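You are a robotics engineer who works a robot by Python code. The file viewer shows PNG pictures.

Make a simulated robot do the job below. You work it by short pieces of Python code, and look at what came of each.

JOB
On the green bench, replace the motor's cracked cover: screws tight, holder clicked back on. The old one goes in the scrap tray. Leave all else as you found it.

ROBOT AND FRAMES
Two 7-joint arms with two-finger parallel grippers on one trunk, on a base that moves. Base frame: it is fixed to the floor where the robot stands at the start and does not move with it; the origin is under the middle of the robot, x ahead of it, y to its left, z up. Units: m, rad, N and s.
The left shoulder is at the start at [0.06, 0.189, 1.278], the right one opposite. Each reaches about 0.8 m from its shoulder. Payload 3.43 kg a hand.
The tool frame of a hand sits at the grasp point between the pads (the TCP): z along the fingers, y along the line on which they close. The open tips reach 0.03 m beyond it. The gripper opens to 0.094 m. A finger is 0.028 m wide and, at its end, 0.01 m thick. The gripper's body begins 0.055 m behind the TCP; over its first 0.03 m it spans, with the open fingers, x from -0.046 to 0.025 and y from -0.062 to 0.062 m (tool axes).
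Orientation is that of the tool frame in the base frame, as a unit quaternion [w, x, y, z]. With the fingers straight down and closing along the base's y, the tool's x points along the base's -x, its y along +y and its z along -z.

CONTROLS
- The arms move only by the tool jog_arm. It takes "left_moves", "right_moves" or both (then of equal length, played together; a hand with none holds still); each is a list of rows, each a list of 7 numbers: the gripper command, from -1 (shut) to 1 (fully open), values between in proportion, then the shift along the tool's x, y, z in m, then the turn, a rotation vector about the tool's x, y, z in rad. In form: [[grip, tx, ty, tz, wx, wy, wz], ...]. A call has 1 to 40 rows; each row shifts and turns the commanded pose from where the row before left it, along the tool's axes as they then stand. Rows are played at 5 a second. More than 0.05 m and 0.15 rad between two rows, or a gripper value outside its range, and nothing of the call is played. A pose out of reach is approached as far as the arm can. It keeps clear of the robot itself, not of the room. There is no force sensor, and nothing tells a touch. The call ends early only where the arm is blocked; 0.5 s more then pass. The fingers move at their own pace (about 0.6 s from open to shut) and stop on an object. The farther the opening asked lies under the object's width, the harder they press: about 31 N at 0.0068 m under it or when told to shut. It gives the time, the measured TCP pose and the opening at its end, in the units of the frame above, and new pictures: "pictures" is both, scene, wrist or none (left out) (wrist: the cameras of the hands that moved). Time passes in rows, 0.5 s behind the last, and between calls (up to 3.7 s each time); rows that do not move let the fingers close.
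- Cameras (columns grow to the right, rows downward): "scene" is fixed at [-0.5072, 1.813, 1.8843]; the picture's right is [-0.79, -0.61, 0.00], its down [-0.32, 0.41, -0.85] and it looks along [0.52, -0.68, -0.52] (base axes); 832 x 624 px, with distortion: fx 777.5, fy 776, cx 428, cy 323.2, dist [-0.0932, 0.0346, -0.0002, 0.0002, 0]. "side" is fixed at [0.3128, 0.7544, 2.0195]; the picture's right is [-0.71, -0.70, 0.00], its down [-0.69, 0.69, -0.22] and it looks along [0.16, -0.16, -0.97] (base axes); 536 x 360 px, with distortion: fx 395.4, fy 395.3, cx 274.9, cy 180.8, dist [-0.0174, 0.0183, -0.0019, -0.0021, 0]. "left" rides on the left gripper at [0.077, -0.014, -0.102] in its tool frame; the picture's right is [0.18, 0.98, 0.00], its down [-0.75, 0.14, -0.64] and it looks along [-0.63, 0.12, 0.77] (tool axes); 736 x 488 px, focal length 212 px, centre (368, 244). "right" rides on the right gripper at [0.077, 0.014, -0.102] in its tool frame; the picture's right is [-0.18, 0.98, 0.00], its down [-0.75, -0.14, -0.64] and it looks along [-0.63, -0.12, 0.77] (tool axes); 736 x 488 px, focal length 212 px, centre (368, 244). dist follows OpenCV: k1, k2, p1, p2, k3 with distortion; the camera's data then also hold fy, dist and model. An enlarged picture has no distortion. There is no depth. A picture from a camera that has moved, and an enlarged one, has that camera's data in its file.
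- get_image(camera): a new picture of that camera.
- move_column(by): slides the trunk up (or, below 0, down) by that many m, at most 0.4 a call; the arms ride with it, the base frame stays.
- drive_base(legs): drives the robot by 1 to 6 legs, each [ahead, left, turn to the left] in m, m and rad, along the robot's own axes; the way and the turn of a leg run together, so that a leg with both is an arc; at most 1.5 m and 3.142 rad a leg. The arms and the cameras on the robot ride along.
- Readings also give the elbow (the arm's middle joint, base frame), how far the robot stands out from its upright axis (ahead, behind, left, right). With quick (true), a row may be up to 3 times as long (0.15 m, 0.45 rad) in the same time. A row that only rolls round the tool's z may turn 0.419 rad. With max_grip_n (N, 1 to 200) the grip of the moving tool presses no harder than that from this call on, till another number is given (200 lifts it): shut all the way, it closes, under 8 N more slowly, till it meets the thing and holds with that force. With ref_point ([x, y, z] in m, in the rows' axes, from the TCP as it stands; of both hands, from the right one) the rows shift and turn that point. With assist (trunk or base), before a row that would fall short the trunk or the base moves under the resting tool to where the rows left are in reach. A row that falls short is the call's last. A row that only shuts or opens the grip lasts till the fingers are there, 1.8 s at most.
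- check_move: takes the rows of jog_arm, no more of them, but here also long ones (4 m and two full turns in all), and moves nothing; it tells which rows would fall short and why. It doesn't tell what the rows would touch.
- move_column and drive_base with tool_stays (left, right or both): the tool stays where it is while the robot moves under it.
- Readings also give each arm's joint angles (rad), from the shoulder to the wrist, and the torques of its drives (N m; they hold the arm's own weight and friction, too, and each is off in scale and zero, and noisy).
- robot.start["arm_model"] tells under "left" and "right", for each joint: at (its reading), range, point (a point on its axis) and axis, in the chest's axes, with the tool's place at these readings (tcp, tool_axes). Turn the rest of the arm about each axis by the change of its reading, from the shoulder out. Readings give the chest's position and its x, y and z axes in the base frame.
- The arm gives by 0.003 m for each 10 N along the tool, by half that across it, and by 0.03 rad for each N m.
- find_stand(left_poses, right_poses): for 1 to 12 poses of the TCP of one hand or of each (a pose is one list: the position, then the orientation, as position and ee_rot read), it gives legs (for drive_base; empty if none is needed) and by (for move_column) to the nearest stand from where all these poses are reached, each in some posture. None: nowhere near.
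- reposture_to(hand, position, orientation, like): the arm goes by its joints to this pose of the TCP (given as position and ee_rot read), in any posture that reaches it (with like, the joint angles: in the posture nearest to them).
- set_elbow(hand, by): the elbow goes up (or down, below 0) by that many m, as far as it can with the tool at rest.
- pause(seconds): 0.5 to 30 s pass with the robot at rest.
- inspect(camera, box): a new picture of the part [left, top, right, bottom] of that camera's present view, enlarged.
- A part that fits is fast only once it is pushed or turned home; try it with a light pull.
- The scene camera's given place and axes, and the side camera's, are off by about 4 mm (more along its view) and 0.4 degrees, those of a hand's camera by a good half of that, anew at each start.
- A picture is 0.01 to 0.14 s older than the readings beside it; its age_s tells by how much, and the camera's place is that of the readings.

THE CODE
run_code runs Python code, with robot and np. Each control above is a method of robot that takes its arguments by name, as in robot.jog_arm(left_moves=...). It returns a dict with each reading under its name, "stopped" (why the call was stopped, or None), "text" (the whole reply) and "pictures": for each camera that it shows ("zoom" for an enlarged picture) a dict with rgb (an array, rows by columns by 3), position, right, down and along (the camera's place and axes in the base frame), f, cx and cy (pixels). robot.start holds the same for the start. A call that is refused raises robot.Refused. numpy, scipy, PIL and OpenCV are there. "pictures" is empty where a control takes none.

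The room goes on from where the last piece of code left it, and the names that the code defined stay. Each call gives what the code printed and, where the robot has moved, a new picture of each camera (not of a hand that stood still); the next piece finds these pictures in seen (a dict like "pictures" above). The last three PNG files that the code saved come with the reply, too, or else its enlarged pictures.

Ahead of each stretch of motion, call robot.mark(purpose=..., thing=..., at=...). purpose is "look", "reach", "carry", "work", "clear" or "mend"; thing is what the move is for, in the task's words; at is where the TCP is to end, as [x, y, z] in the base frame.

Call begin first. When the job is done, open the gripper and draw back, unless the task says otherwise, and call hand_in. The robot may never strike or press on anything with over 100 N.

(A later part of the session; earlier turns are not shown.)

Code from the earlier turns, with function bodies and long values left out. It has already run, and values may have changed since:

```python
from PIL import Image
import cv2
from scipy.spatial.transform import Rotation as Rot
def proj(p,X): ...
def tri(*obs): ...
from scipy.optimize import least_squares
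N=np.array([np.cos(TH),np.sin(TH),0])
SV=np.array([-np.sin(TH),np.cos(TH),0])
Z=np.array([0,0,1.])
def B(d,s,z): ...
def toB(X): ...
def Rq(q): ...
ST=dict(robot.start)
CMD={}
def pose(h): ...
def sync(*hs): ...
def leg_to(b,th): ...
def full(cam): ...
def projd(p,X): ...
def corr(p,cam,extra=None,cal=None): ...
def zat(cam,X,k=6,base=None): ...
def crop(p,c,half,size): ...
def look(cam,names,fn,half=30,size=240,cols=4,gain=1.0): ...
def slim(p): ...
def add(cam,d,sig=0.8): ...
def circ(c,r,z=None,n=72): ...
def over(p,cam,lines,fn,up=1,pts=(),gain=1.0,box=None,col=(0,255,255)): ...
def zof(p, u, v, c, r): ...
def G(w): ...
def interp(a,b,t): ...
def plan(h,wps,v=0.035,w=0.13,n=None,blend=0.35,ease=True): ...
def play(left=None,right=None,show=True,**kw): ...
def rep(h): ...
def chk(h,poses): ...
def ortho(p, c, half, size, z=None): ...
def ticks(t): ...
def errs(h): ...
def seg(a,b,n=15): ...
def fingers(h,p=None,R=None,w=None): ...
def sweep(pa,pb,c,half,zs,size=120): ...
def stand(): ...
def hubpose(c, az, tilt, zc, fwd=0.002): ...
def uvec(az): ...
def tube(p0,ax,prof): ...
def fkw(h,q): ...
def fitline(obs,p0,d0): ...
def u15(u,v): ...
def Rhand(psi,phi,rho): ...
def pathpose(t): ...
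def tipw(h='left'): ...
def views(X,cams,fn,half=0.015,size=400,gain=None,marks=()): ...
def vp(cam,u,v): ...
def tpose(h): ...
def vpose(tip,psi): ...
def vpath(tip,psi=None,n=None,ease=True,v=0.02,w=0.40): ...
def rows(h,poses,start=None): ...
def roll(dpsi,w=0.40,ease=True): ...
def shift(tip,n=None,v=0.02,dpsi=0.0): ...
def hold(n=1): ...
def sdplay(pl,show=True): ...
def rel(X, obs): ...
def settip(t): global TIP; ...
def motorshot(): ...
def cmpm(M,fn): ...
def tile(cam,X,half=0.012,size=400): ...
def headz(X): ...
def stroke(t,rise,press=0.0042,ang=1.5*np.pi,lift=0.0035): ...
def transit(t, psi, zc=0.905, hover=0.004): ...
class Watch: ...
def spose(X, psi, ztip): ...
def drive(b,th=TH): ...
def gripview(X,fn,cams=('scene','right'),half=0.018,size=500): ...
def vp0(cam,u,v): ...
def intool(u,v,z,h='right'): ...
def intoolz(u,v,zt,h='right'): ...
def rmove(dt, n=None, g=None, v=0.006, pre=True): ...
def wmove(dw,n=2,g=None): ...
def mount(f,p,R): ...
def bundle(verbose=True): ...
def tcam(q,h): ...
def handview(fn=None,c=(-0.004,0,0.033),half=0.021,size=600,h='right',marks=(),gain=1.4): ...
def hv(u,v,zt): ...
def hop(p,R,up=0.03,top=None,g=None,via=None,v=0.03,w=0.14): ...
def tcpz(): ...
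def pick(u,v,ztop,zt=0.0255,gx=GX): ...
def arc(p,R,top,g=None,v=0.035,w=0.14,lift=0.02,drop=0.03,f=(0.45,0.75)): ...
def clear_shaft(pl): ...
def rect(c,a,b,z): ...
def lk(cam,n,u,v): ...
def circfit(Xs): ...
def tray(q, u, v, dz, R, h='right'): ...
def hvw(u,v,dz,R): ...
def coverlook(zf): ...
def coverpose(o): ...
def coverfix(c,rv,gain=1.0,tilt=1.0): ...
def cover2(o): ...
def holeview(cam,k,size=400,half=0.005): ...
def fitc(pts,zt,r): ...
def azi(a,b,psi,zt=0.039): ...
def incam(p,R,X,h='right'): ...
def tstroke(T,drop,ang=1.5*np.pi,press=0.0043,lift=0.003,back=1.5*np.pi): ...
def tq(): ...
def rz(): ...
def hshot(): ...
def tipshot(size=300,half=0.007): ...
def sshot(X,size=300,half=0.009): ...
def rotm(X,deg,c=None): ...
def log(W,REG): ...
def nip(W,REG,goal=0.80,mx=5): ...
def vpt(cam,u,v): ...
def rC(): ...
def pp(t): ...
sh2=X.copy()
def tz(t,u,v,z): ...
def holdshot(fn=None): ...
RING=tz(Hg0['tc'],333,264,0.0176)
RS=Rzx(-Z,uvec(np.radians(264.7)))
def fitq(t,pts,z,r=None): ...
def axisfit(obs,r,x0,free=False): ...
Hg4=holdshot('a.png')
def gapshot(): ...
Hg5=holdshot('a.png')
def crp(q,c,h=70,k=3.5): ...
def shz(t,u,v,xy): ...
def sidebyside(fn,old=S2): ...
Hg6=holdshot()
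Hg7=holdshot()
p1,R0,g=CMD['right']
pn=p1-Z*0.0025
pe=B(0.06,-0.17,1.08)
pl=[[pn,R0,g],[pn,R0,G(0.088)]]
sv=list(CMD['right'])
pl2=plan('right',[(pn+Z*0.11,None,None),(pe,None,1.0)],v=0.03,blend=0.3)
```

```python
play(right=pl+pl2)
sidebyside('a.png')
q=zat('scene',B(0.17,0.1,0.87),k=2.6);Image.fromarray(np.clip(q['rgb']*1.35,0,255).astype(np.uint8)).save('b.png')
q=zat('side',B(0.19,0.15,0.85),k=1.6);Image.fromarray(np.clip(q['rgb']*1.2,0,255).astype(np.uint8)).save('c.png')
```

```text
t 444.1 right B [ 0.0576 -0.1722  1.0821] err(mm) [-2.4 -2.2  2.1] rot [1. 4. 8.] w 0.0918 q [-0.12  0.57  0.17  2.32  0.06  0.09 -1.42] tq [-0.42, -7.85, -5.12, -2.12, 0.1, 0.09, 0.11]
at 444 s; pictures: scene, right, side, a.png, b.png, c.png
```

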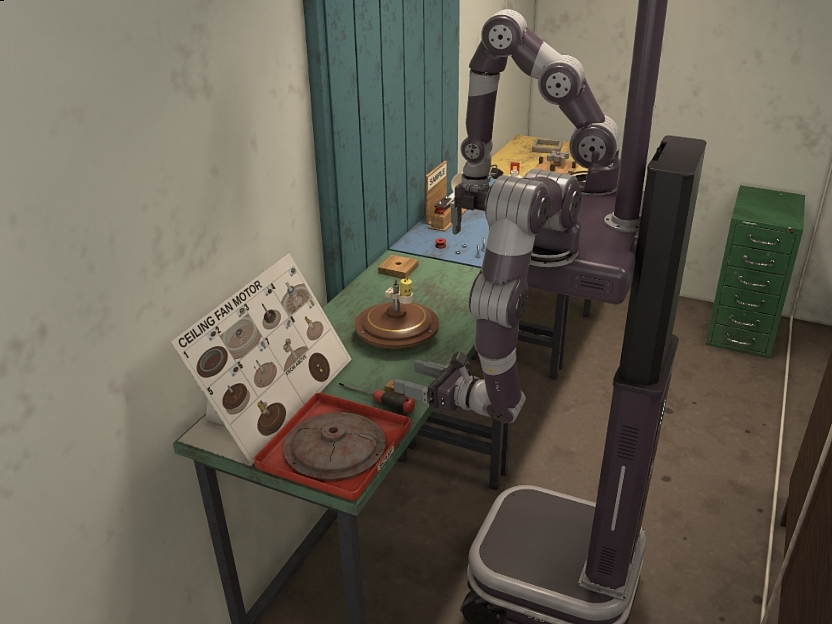

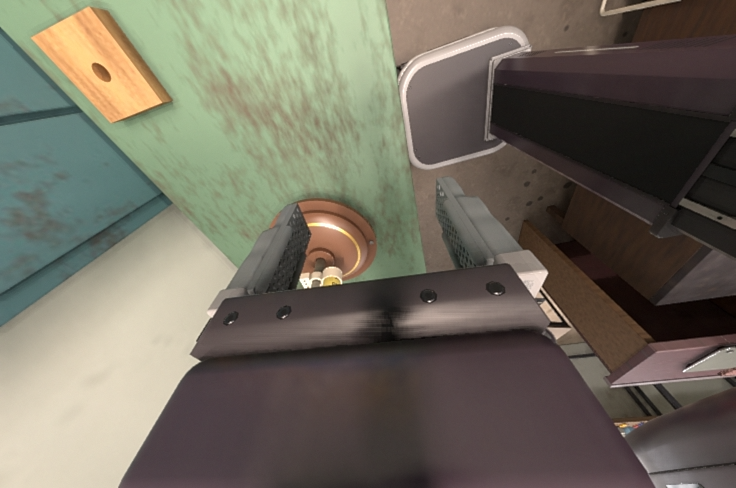

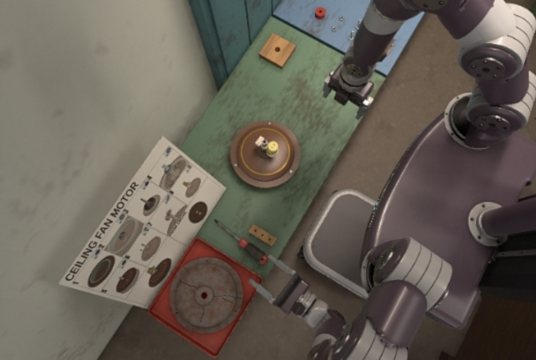

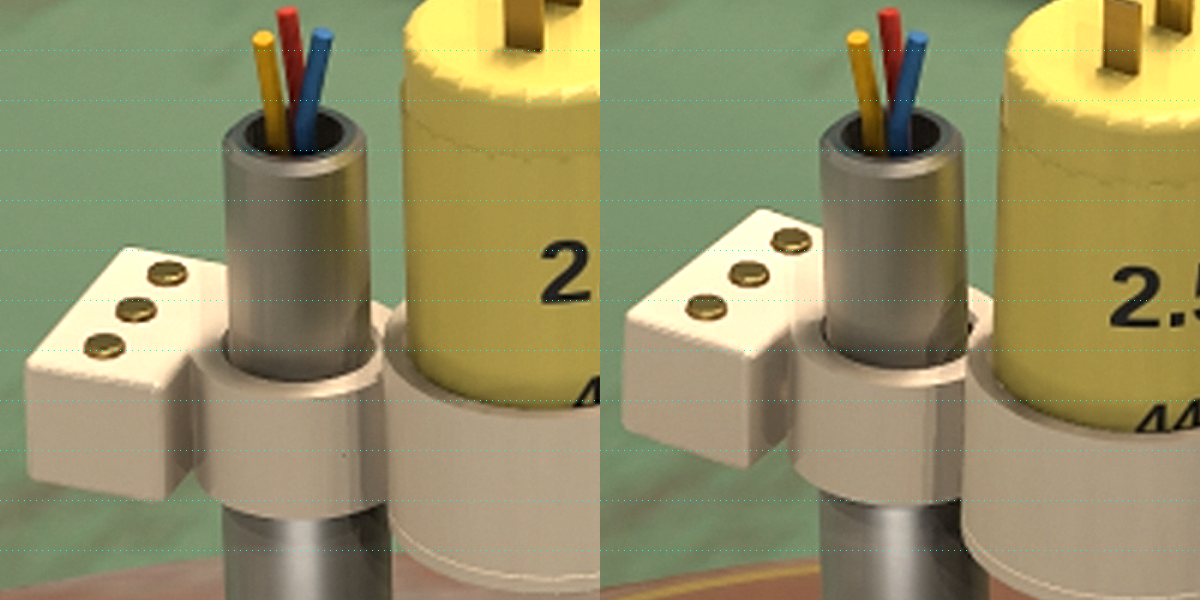

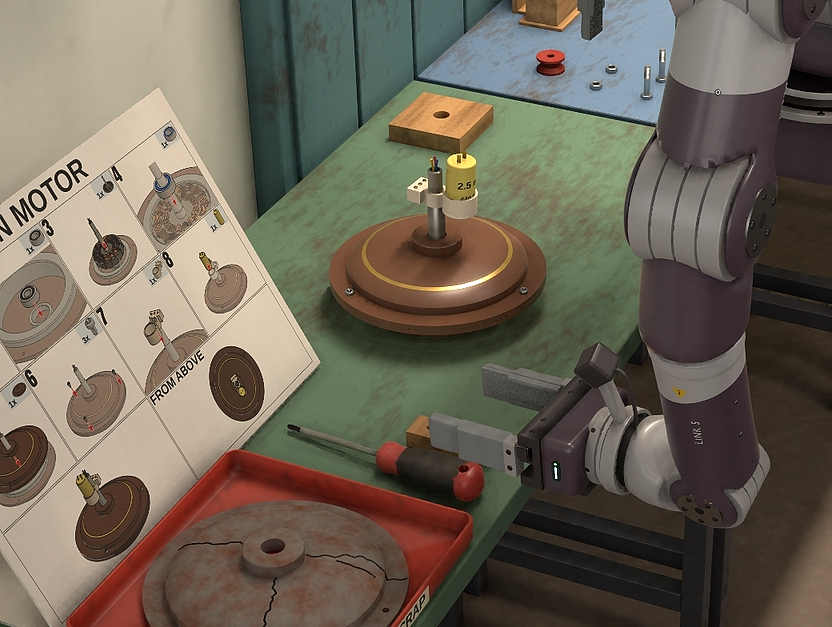

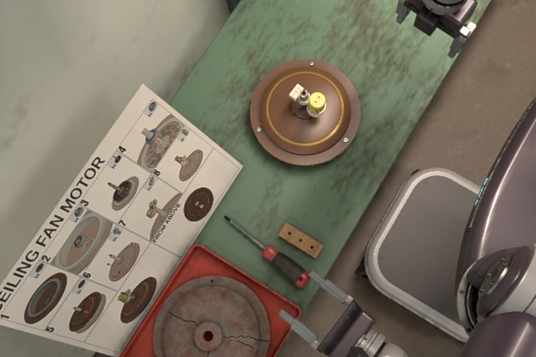

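```python
XS=np.r_[sh2[:2],0.945]
views(XS,['scene','left'],'a.png',size=600,half=0.035)
views(XS,['side','right'],'b.png',size=600,half=0.045)
```

```text
at 444 s; pictures: a.png, b.png
```

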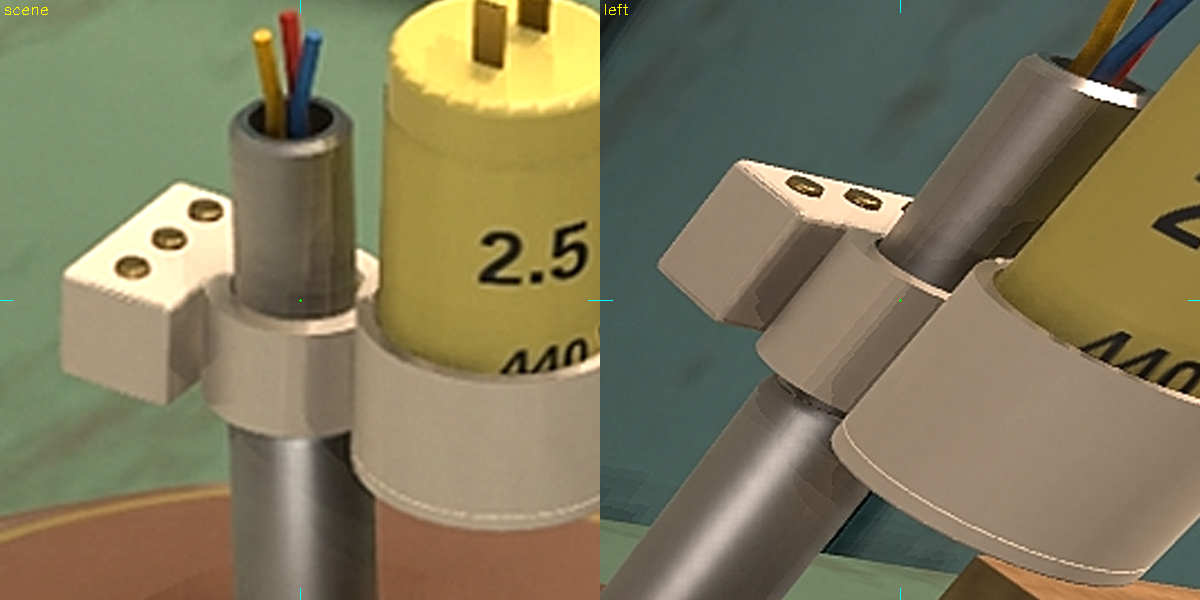

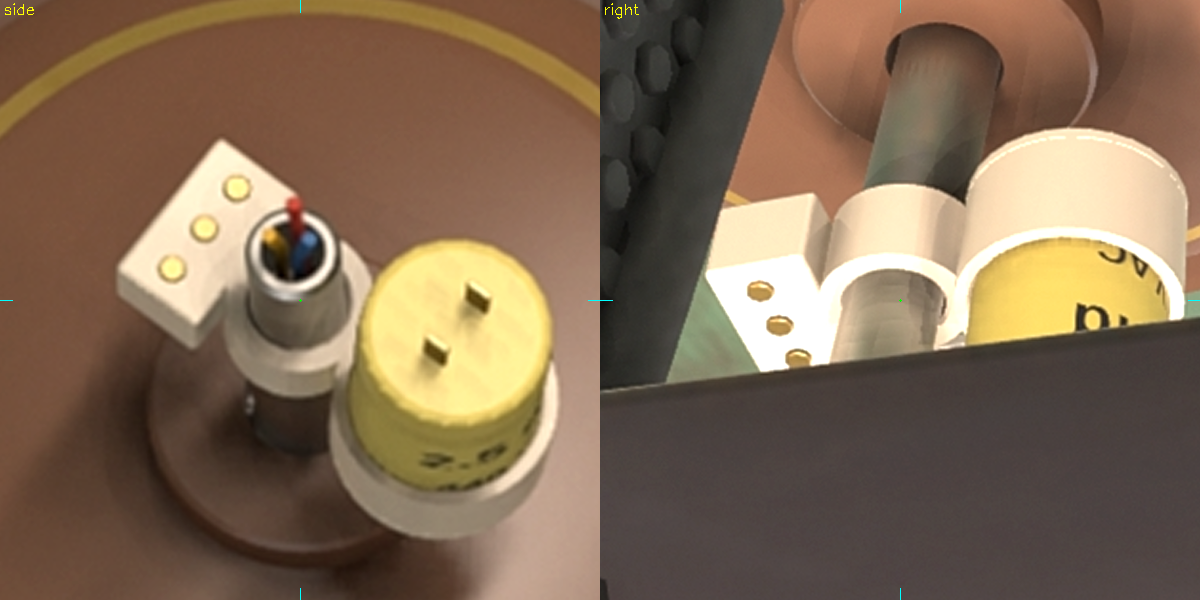

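```python
def mt(a,b,box,pad=25):
    x0,y0,x1,y1=box;A=cv2.cvtColor(a['rgb'],cv2.COLOR_RGB2GRAY);Bb=cv2.cvtColor(b['rgb'],cv2.COLOR_RGB2GRAY)
    k=4;T=cv2.resize(A[y0:y1,x0:x1],None,fx=k,fy=k,interpolation=cv2.INTER_CUBIC);Sx=cv2.resize(Bb[max(0,y0-pad):y1+pad,x0-pad:x1+pad],None,fx=k,fy=k,interpolation=cv2.INTER_CUBIC)
    m=cv2.matchTemplate(Sx,T,cv2.TM_CCOEFF_NORMED);_,v,_,l=cv2.minMaxLoc(m);return (l[0]/k-pad,l[1]/k-min(pad,y0),round(v,2))
for nm,q in (('4.5 over',Hg4),('11N',Hg5),('20N',Hg6),('pull',Hg7)):
    print(nm,'terminals',mt(Hg5,q,(180,222,250,345)),'cap',mt(Hg5,q,(520,390,595,470)),'shaft top',mt(Hg5,q,(275,325,380,400)),'hub hole',mt(Hg5,q,(285,62,395,125)),'screwA',mt(Hg5,q,(218,356,256,390)))
Image.fromarray(np.hstack([crp(q,(333,230),h=85,k=2.4) for q in (Hg5,Hg6,Hg7)])).save('a.png')
```

```text
4.5 over terminals (0.0, 0.0, 1.0) cap (-1.0, 0.0, 0.97) shaft top (-1.0, -19.75, 0.97) hub hole (0.75, -8.5, 0.98) screwA (1.75, -8.75, 0.75)
11N terminals (0.0, 0.0, 1.0) cap (0.0, 0.0, 1.0) shaft top (0.0, 0.0, 1.0) hub hole (0.0, 0.0, 1.0) screwA (0.0, 0.0, 1.0)
20N terminals (-0.5, 0.75, 0.99) cap (-3.5, 5.0, 0.95) shaft top (-1.75, 2.0, 0.99) hub hole (1.75, -2.0, 0.99) screwA (2.5, -2.0, 0.97)
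pull terminals (-0.5, 0.75, 0.99) cap (-3.75, 6.0, 0.94) shaft top (-1.25, 2.0, 0.99) hub hole (2.0, -0.75, 0.98) screwA (2.0, -2.25, 0.98)
at 444 s; pictures: a.png
```

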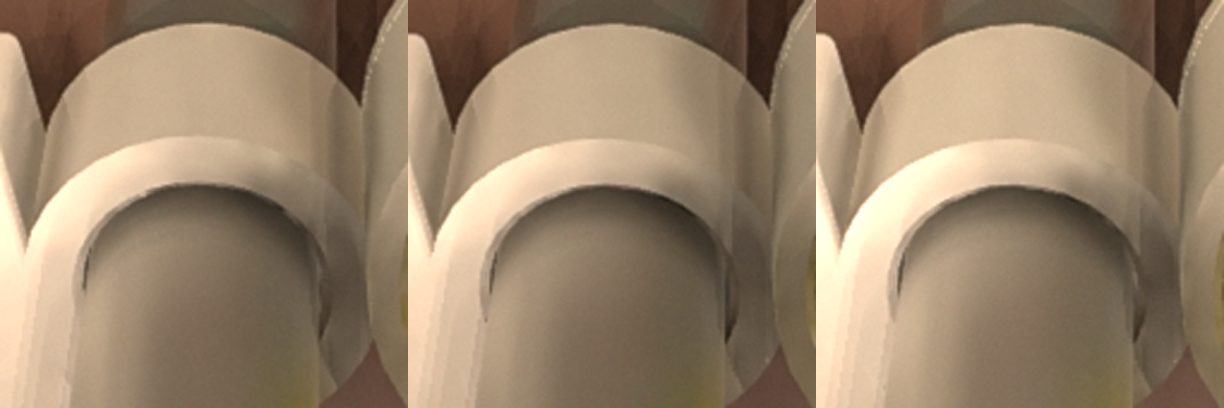

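```python
print(ST['text'])
print(rows('right',[[pn,R0,-1.0],[pn,R0,G(0.088)]],start=[p1,R0,-1.0]))
Xs,r1=tri(vpt('side',205,228),(corr(zat('scene',XS),'scene'),0,0)) if False else (None,None)
views(XS,['scene','left'],None,size=600,half=0.035)
for a,b in (((131,267),(804,186)),((168,238),(864,200))):
    X,r=tri(vpt('scene',*a),vpt('left',*b));print(toB(X),r)
X,r=tri(vpt('scene',292,121),vpt('left',1090,78));print('shaft',toB(X),r)
```

```text
t: 444.1
left_position: [0.3216, 0.7763, 0.9385]
left_ee_rot: [-0.039, 0.729, 0.046, 0.682]
left_width: 0.0707
left_joint angles: [1.484, 1.292, 1.234, 0.956, -1.578, -1.496, 2.805]
left_joint torques: [0.41, -6.89, -1.96, 0.88, -0.3, -1.66, -0.05]
left_elbow: [0.1096, 0.8109, 1.2198]
right_position: [0.4872, 0.3258, 1.0821]
right_ee_rot: [0.001, 0.757, -0.653, -0.002]
right_width: 0.0918
right_joint angles: [-0.119, 0.572, 0.168, 2.316, 0.063, 0.089, -1.424]
right_joint torques: [-0.42, -7.85, -5.12, -2.12, 0.1, 0.09, 0.11]
right_elbow: [0.4321, 0.3013, 1.5561]
right joints allow a turn about the tool's z of: [4.538, -1.745]
trunk travel left (down, up): [-0.898, 0.092]
robot x, y, heading: [0.1285, 0.3994, 0.241]
stands out: [0.396, 0.232, 0.468, 0.26]
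chest position: [0.1279, 0.3985, 1.3261]
chest axes: [[0.972, 0.2351, -0.0006], [-0.2351, 0.972, -0.0009], [0.0004, 0.0011, 1.0]]
[[-1.0, 0.0, 0.0, 0.0024999999999999467, 0.0, 0.0, 0.0], [0.8723404255319147, 0.0, 0.0, 0.0, 0.0, 0.0, 0.0]]
[0.2152 0.0079 0.9499] [0.0015, 0.0015]
[ 0.2144 -0.0002  0.9498] [0.0016, 0.0016]
shaft [0.1965 0.0024 0.9703] [0.0013, 0.0013]
at 444 s; pictures: 1321_zoom.png, 1323_zoom.png
```

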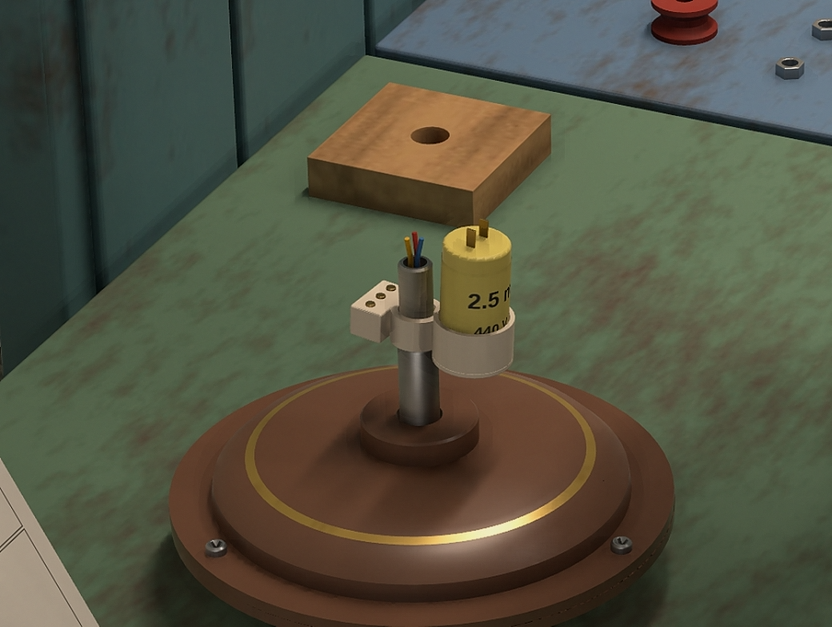

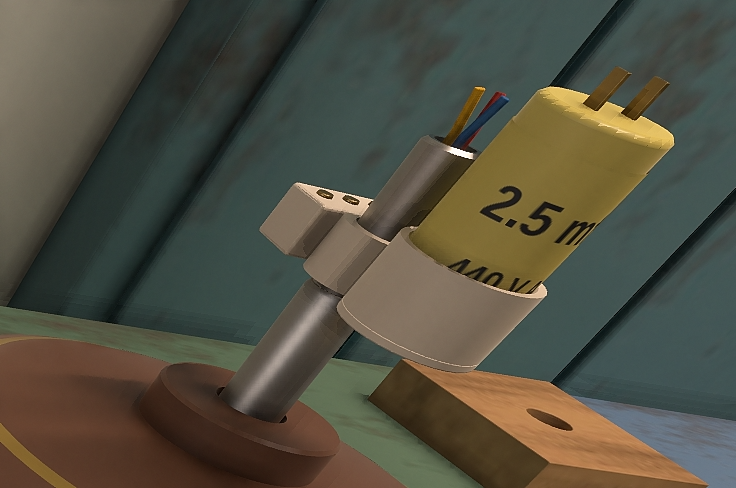

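```python
pr=pn+N*0.0011-SV*0.0004+Z*0.0012
pl=plan('right',[(pr+Z*0.10,RS,G(0.086)),(pr+Z*0.012,None,None)],v=0.03,blend=0.3)
for a in pl[-8:]: print(toB(a[0]))
robot.mark(purpose='mend',thing='holder',at=[float(x) for x in pr])
play(right=pl)
Hm0=holdshot('a.png')
zt=pose('right')[0][2]-0.9488
print(zt,[tz(Hm0['tc'],*x,zt)*1000 for x in ()])
```

```text
[ 0.1306 -0.0774  1.0715]
[ 0.1481 -0.0545  1.0694]
[ 0.1656 -0.0316  1.0663]
[ 0.1823 -0.0096  1.0579]
[0.1911 0.0019 1.035 ]
[0.1911 0.0019 1.006 ]
[0.1911 0.0019 0.9858]
[0.1911 0.0019 0.9762]
t 446.9 right B [0.1888 0.     0.9785] err(mm) [-2.3 -1.9  2.3] rot [-2.  4.  5.] w 0.0856 q [-0.47  1.17  0.03  1.5   0.    0.44 -1.02] tq [-0.09, -12.96, -7.13, -3.27, 0.1, 0.02, 0.12]
0.02970000000000006 []
at 447 s; pictures: scene, right, side, a.png
```

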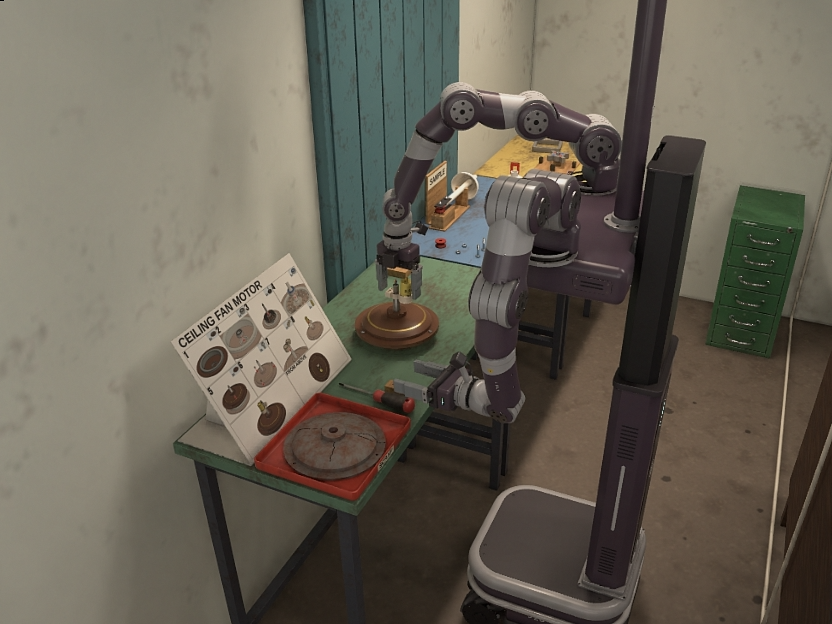

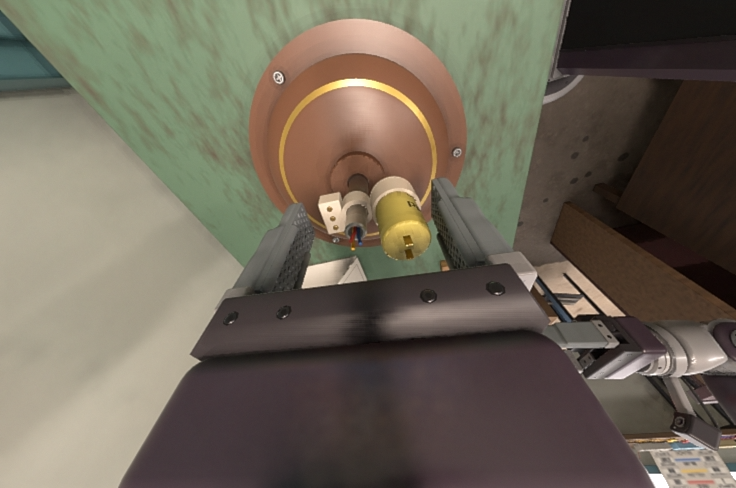

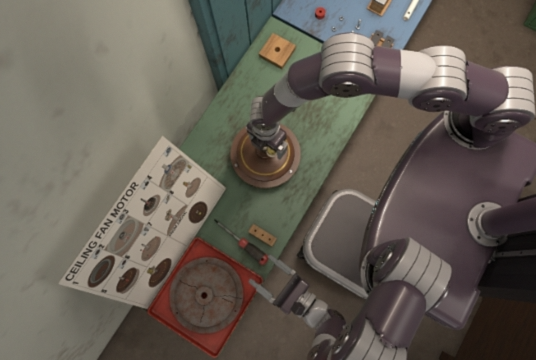

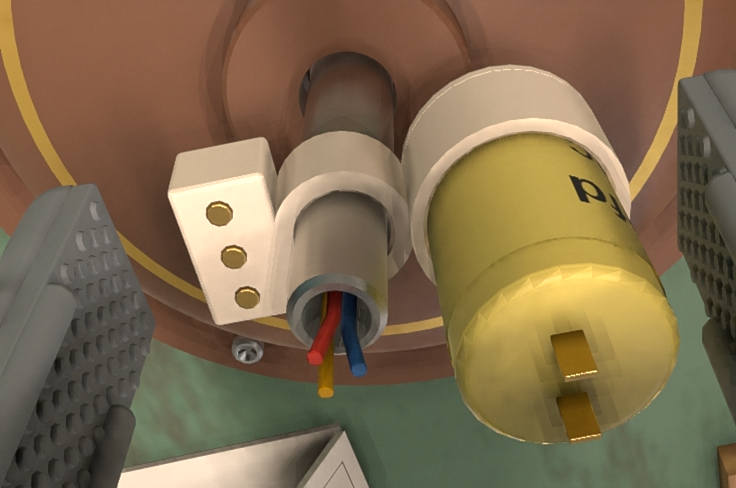

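```python
for z in (0.0055,0.0066,0.0077): print(tz(Hm0['tc'],338,319.5,z)*1000)
e=tz(Hm0['tc'],338,319.5,0.0066)-RING;e[2]=0;print(e*1000)
p0,R0,g=CMD['right'];d=R0@e*0.8
pl=[[p0+d-Z*z,R0,g] for z in (0.004,0.009,0.012)]
play(right=pl+[[pl[-1][0],R0,-1.0]])
Hm1=holdshot('a.png');sidebyside('b.png')
```

```text
[-1.2034 -8.0985  5.5   ]
[-2.0015 -8.3273  6.6   ]
[-2.7996 -8.5561  7.7   ]
[-2.1278  0.7509  0.    ]
t 448.7 right B [0.1882 0.0023 0.9656] err(mm) [-2.4 -1.3  1.4] rot [-2.  1.  6.] w 0.0686 q [-0.47  1.2   0.04  1.47  0.    0.43 -1.01] tq [-0.08, -12.78, -7.49, -3.9, -0.05, -0.04, 0.16]
at 449 s; pictures: scene, right, side, a.png, b.png
```

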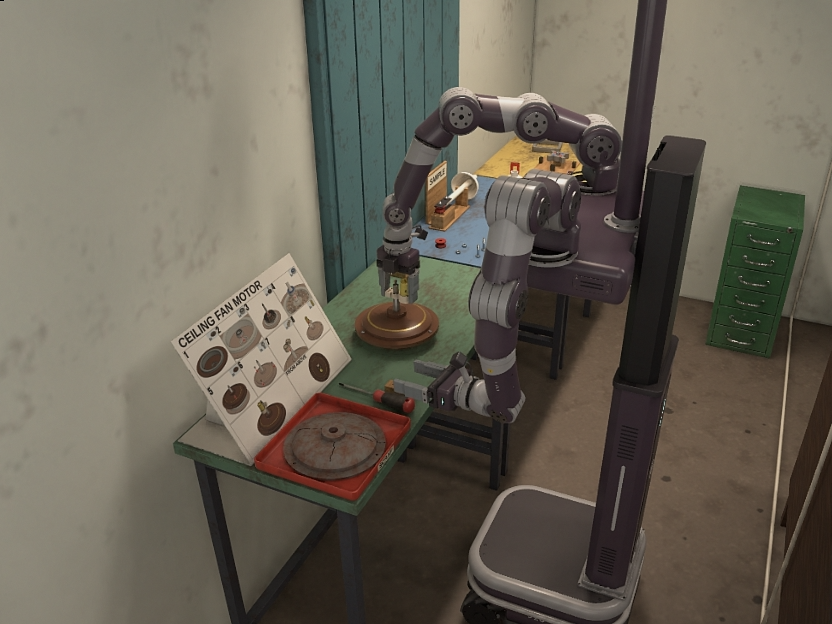

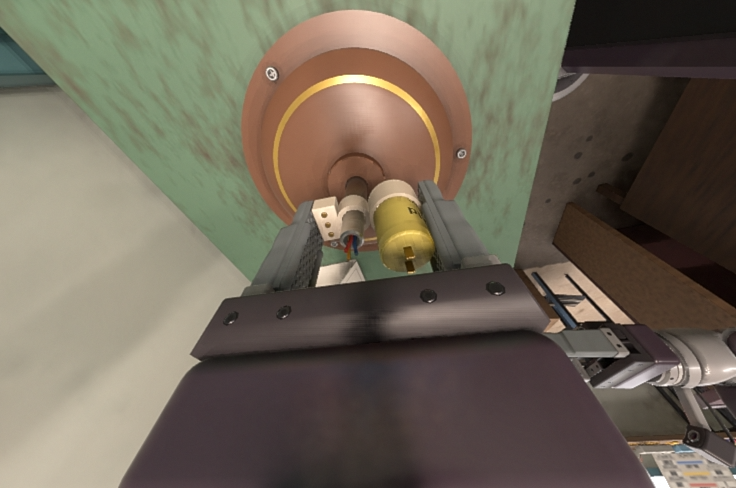

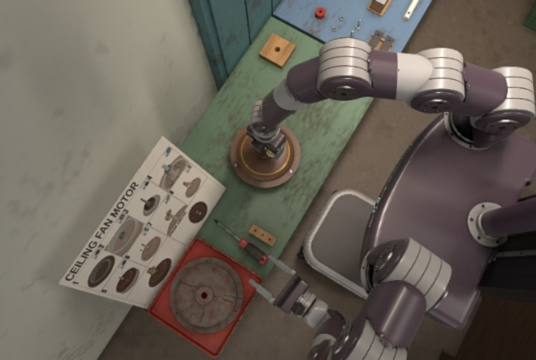

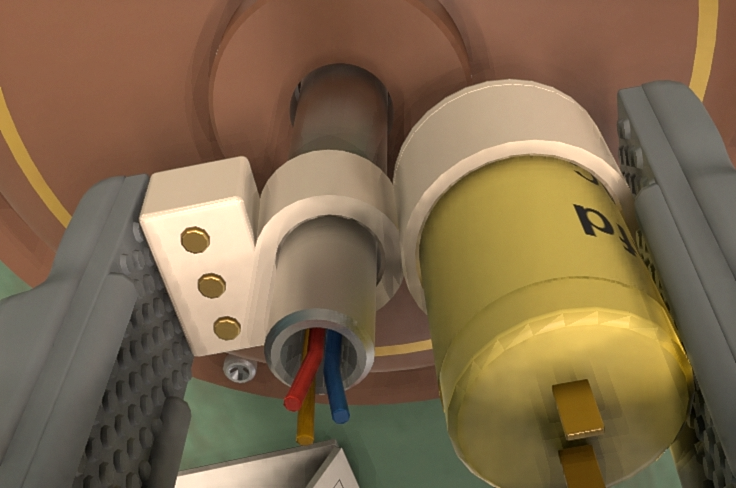

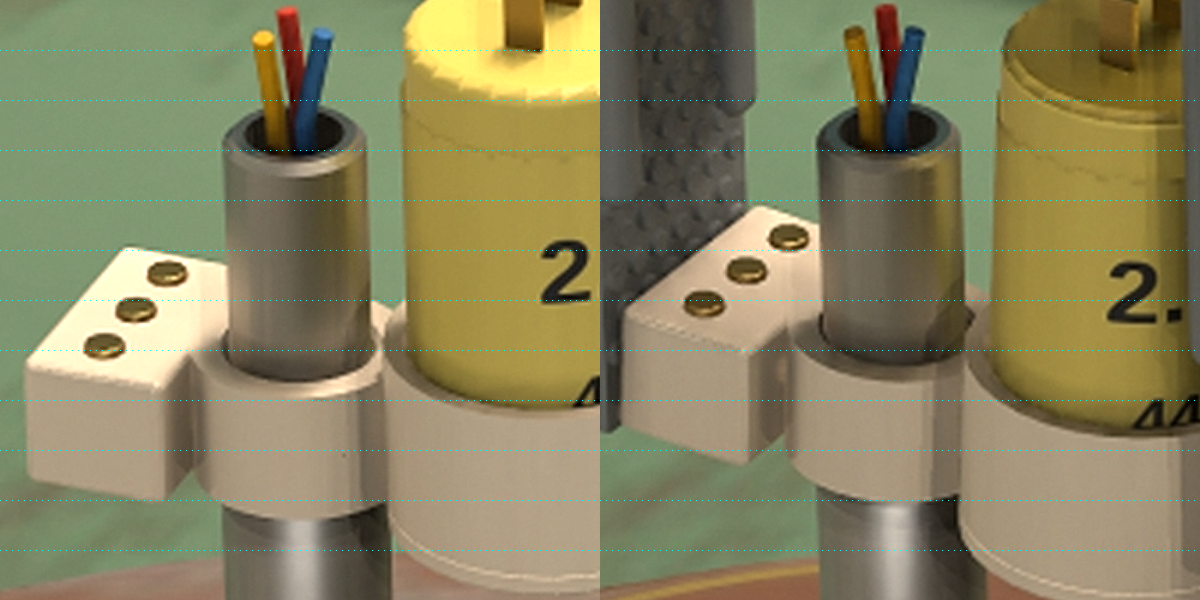

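```python
def mt2(a,b,c,h=16,pad=32):
    x,y=c;d=mt(a,b,(x-h,y-h,x+h,y+h),pad=pad);return d
FE={'t1':((200,241),0.0172),'t2':((215,285),0.0172),'t3':((230,326),0.0172),'cFL':((148,215),0.0180),'cFR':((246,202),0.0180),'cBL':((198,352),0.0180),'pinb':((552,403),-0.0222),'cupb':((510,93),0.0345)}
Xm=[];Um=[]
for k,((u,v),z) in FE.items():
    d=mt2(Hg4,Hm1,(u,v),h=16 if k!='pinb' else 24);print(k,d)
    if k!='cupb': Xm.append(tz(Hg4['tc'],u,v,z));Um.append((u+d[0],v+d[1]))
Xm=np.array(Xm);Um=np.array(Um);cR=np.r_[RING[:2],0.025]
def f(x): 
    Y=Rot.from_rotvec(x[:3]).apply(Xm-cR)+cR+x[3:];return (np.array([proj(Hm1['tc'],y) for y in Y])-Um).ravel()
s=least_squares(f,np.zeros(6),x_scale=[.01]*3+[.001]*3);print(np.degrees(s.x[:3]),s.x[3:]*1000,np.round(s.fun,1))
Image.fromarray(np.hstack([np.clip(q['rgb'][40:488,120:720]*1.3,0,255).astype(np.uint8) for q in (Hg4,Hm1)])).save('a.png')
```

```text
t1 (-4.75, -1.25, 0.97)
t2 (-3.75, -0.25, 0.97)
t3 (-3.0, 0.75, 0.97)
cFL (-6.75, -0.25, 0.98)
cFR (-5.0, -3.5, 0.99)
cBL (-4.25, 3.0, 0.99)
pinb (19.0, -19.75, 0.98)
cupb (-3.75, -12.0, 0.99)
[ 3.2196 -0.2458 -0.4681] [ 1.6213 -0.2958 -1.1321] [-0.1  0.1 -0.3  0.1 -0.3 -0.1 -0.1  0.3  0.5 -0.4  0.3  0.  -0.   0. ]
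at 449 s; pictures: a.png
```

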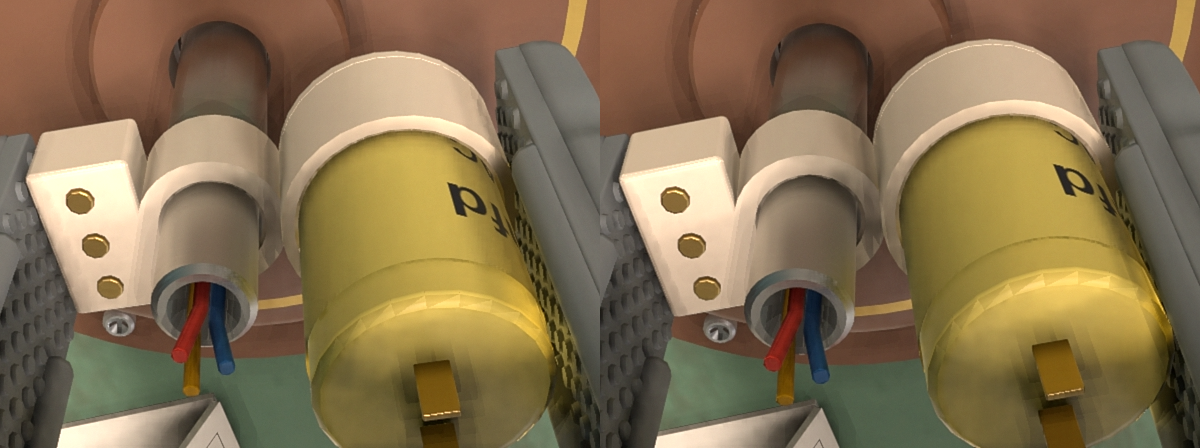

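```python
cH=cR+s.x[3:]
p0,R0,g=CMD['right'];Rn=R0@Rot.from_rotvec([-s.x[0],-s.x[1],0]).as_matrix();C0=p0+R0@cH
def hp(dz,u=1.0,dl=np.zeros(3)):
    R=interp([p0,R0,0],[p0,Rn,0],u)[1];return [C0+dl+Z*dz-R@cH,R,-1.0]
robot.mark(purpose='mend',thing='lift the holder clear of its seat',at=[float(x) for x in hp(0.015)[0]])
play(right=[hp(0.001,0.5),hp(0.004,1.0),hp(0.010),hp(0.015)])
Hm2=holdshot('a.png');sidebyside('b.png')
print(mt2(Hm1,Hm2,(211,285)),mt2(Hm1,Hm2,(571,383),h=24))
```

```text
t 450.0 right B [0.1897 0.0021 0.9811] err(mm) [-2.3 -1.6  1.4] rot [5. 4. 7.] w 0.0686 q [-0.46  1.19  0.02  1.45  0.07  0.53 -1.08] tq [0.28, -12.93, -7.74, -4.01, 0.12, 0.07, 0.11]
(0.0, 0.0, 1.0) (-0.25, 0.0, 1.0)
at 450 s; pictures: scene, right, side, a.png, b.png
```

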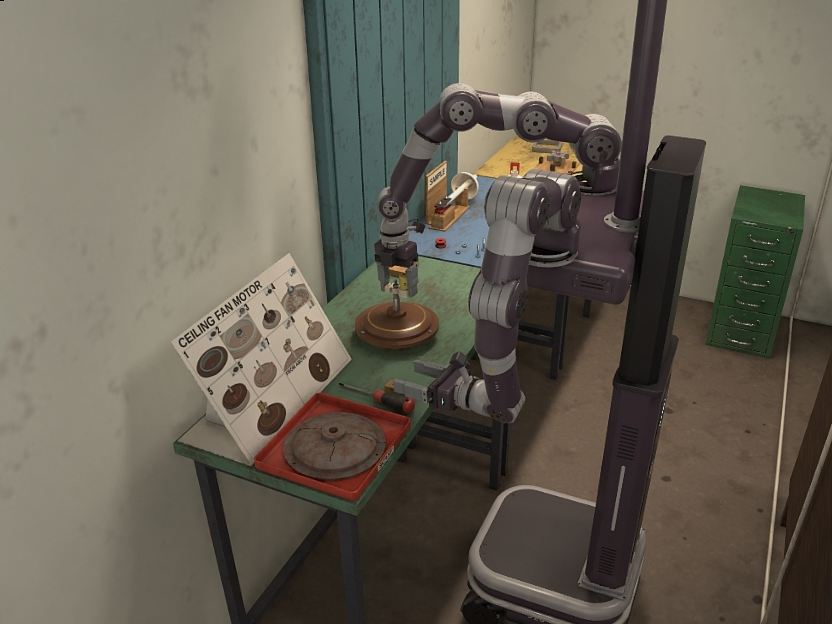

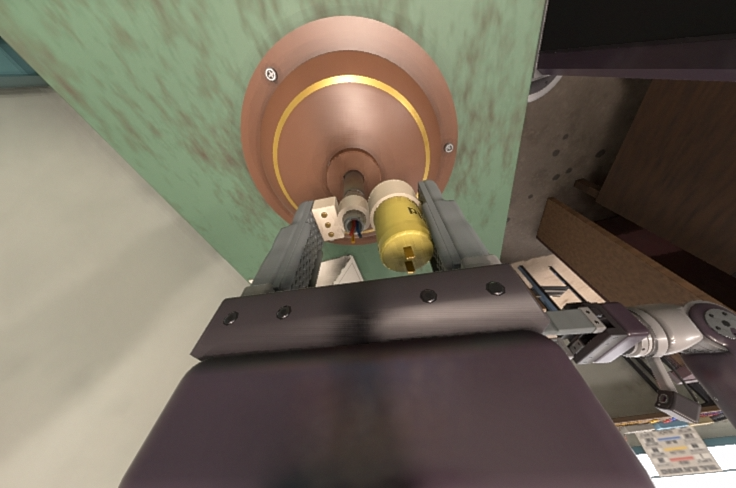

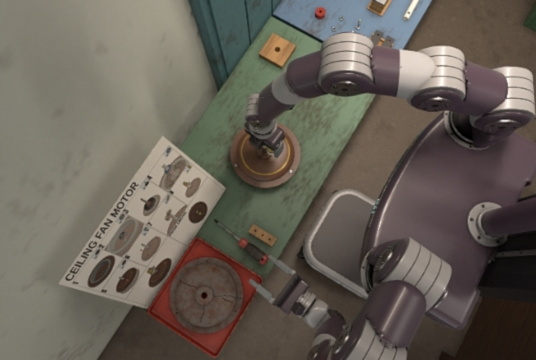

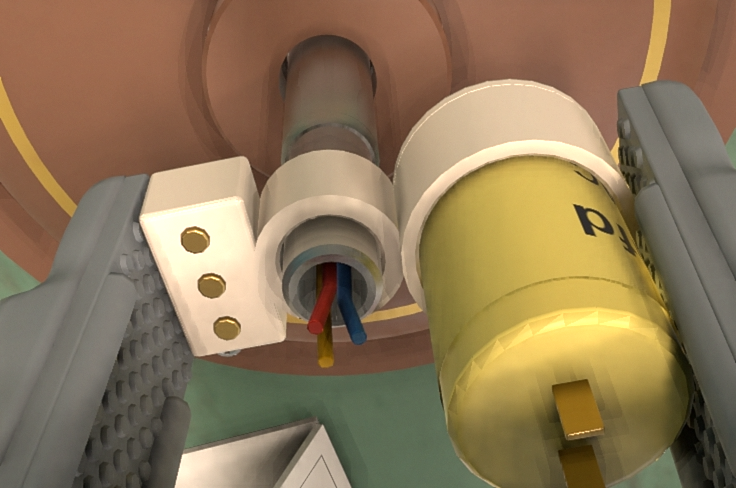

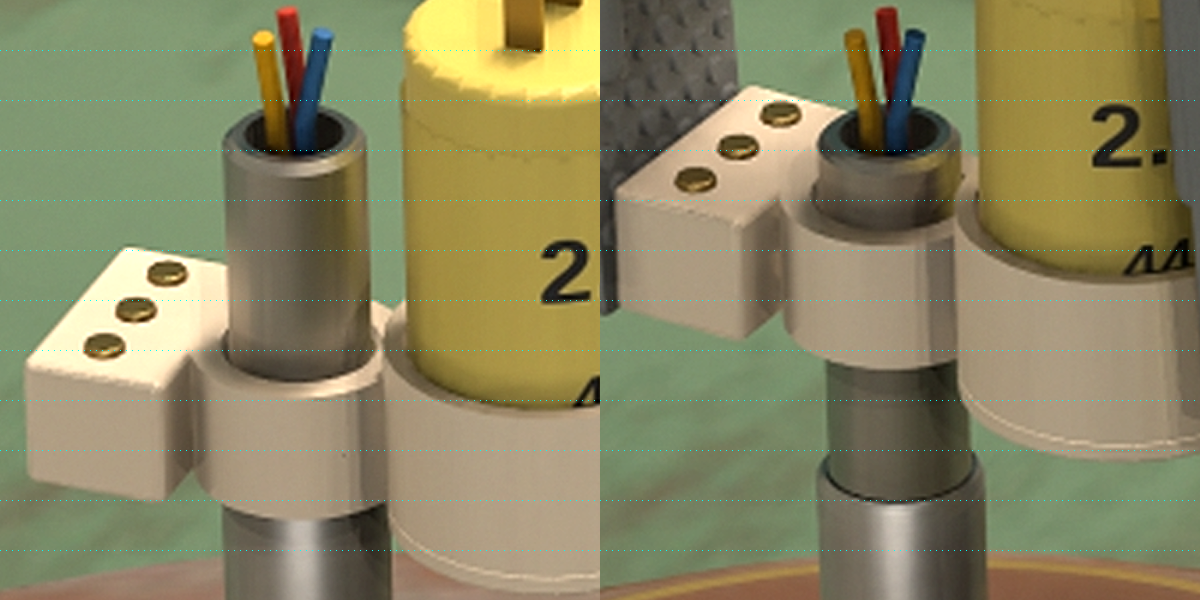

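```python
dl=-N*0.0004
robot.mark(purpose='work',thing='press the holder home on the shaft',at=[float(x) for x in hp(-0.0025,dl=dl)[0]])
play(right=[hp(z,dl=dl) for z in (0.011,0.005,0.0,-0.004,-0.007,-0.010,-0.0125)])
Hm3=holdshot('a.png');sidebyside('b.png')
print(mt2(Hm1,Hm3,(211,285)),mt2(Hm1,Hm3,(571,383),h=24))
```

```text
t 451.6 right B [0.1894 0.0024 0.9614] err(mm) [-2.2 -1.2  9.2] rot [  5. -12.   2.] w 0.0683 q [-0.46  1.24  0.02  1.41  0.05  0.51 -1.06] tq [0.02, -5.64, -1.79, -1.3, 0.12, -0.29, 0.0]
(-1.5, 1.0, 0.99) (-9.0, 8.0, 0.99)
at 452 s; pictures: scene, right, side, a.png, b.png
```

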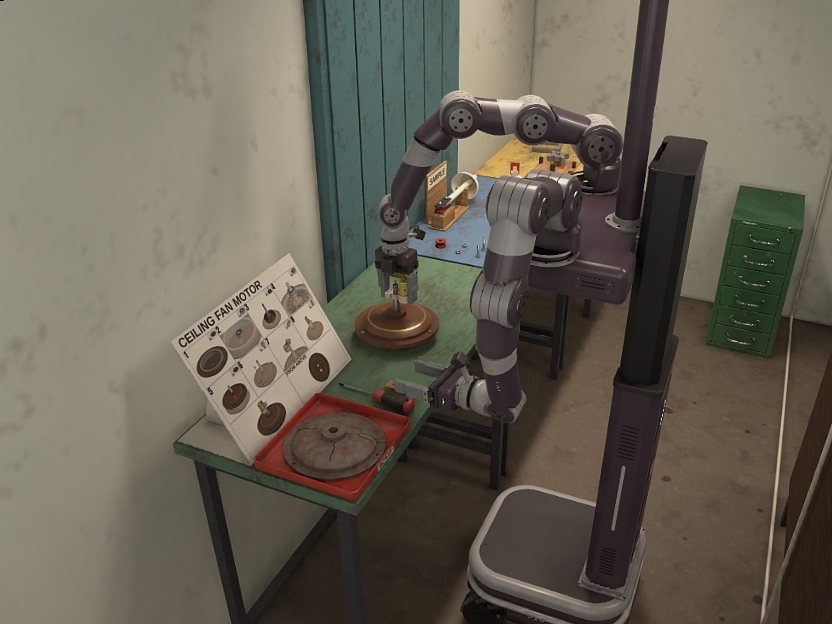

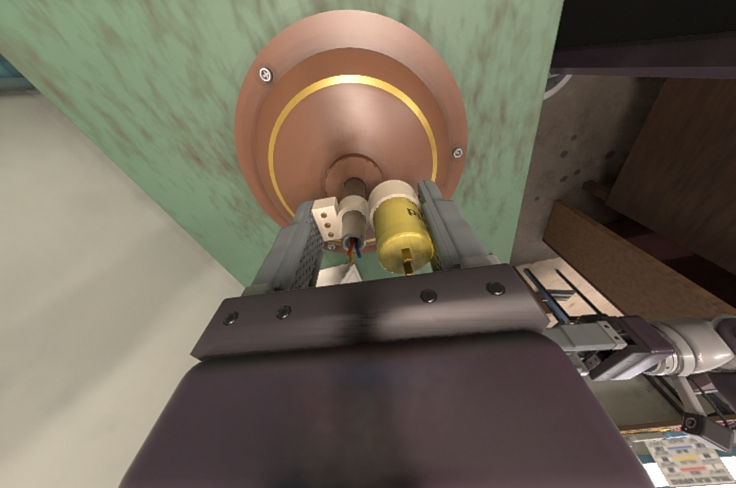

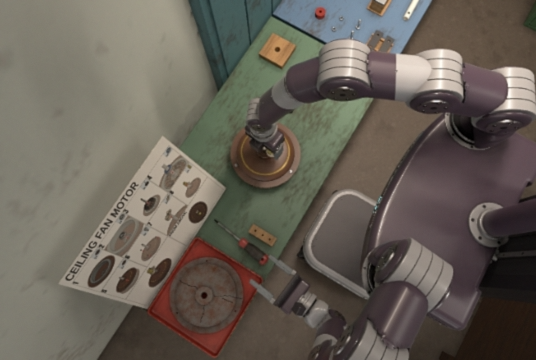

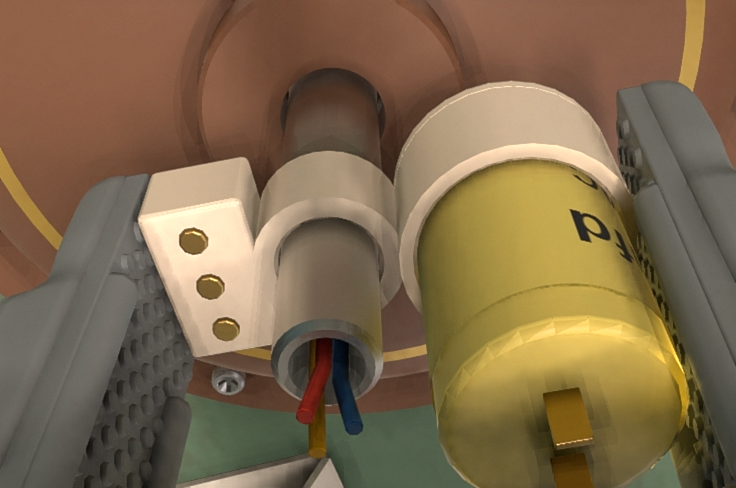

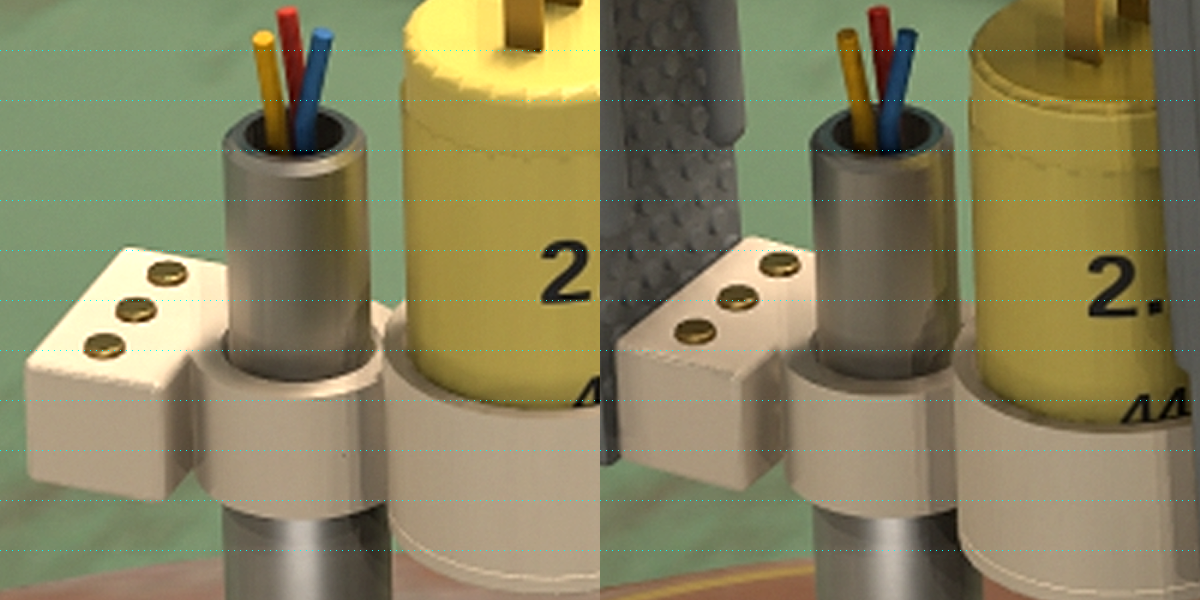

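```python
robot.mark(purpose='work',thing='light pull on the holder to test the click',at=[float(x) for x in hp(-0.0015,dl=dl)[0]])
play(right=[hp(z,dl=dl) for z in (-0.009,-0.0055,-0.003,-0.0014,-0.0014)])
Hm4=holdshot('a.png');sidebyside('b.png')
print('holder',mt2(Hm3,Hm4,(210,286)),mt2(Hm3,Hm4,(562,391),h=24),'shaft',mt(Hm3,Hm4,(275,325,380,400)))
```

```text
t 452.6 right B [0.1894 0.0022 0.9615] err(mm) [-2.2 -1.4 -1.8] rot [  6. -10.   5.] w 0.0685 q [-0.46  1.23  0.03  1.43  0.05  0.5  -1.06] tq [-0.72, -12.99, -7.09, -2.63, 0.25, 0.71, 0.08]
holder (0.5, 0.25, 1.0) (-0.25, 1.0, 1.0) shaft (0.5, 0.0, 1.0)
at 453 s; pictures: scene, side, a.png, b.png
```

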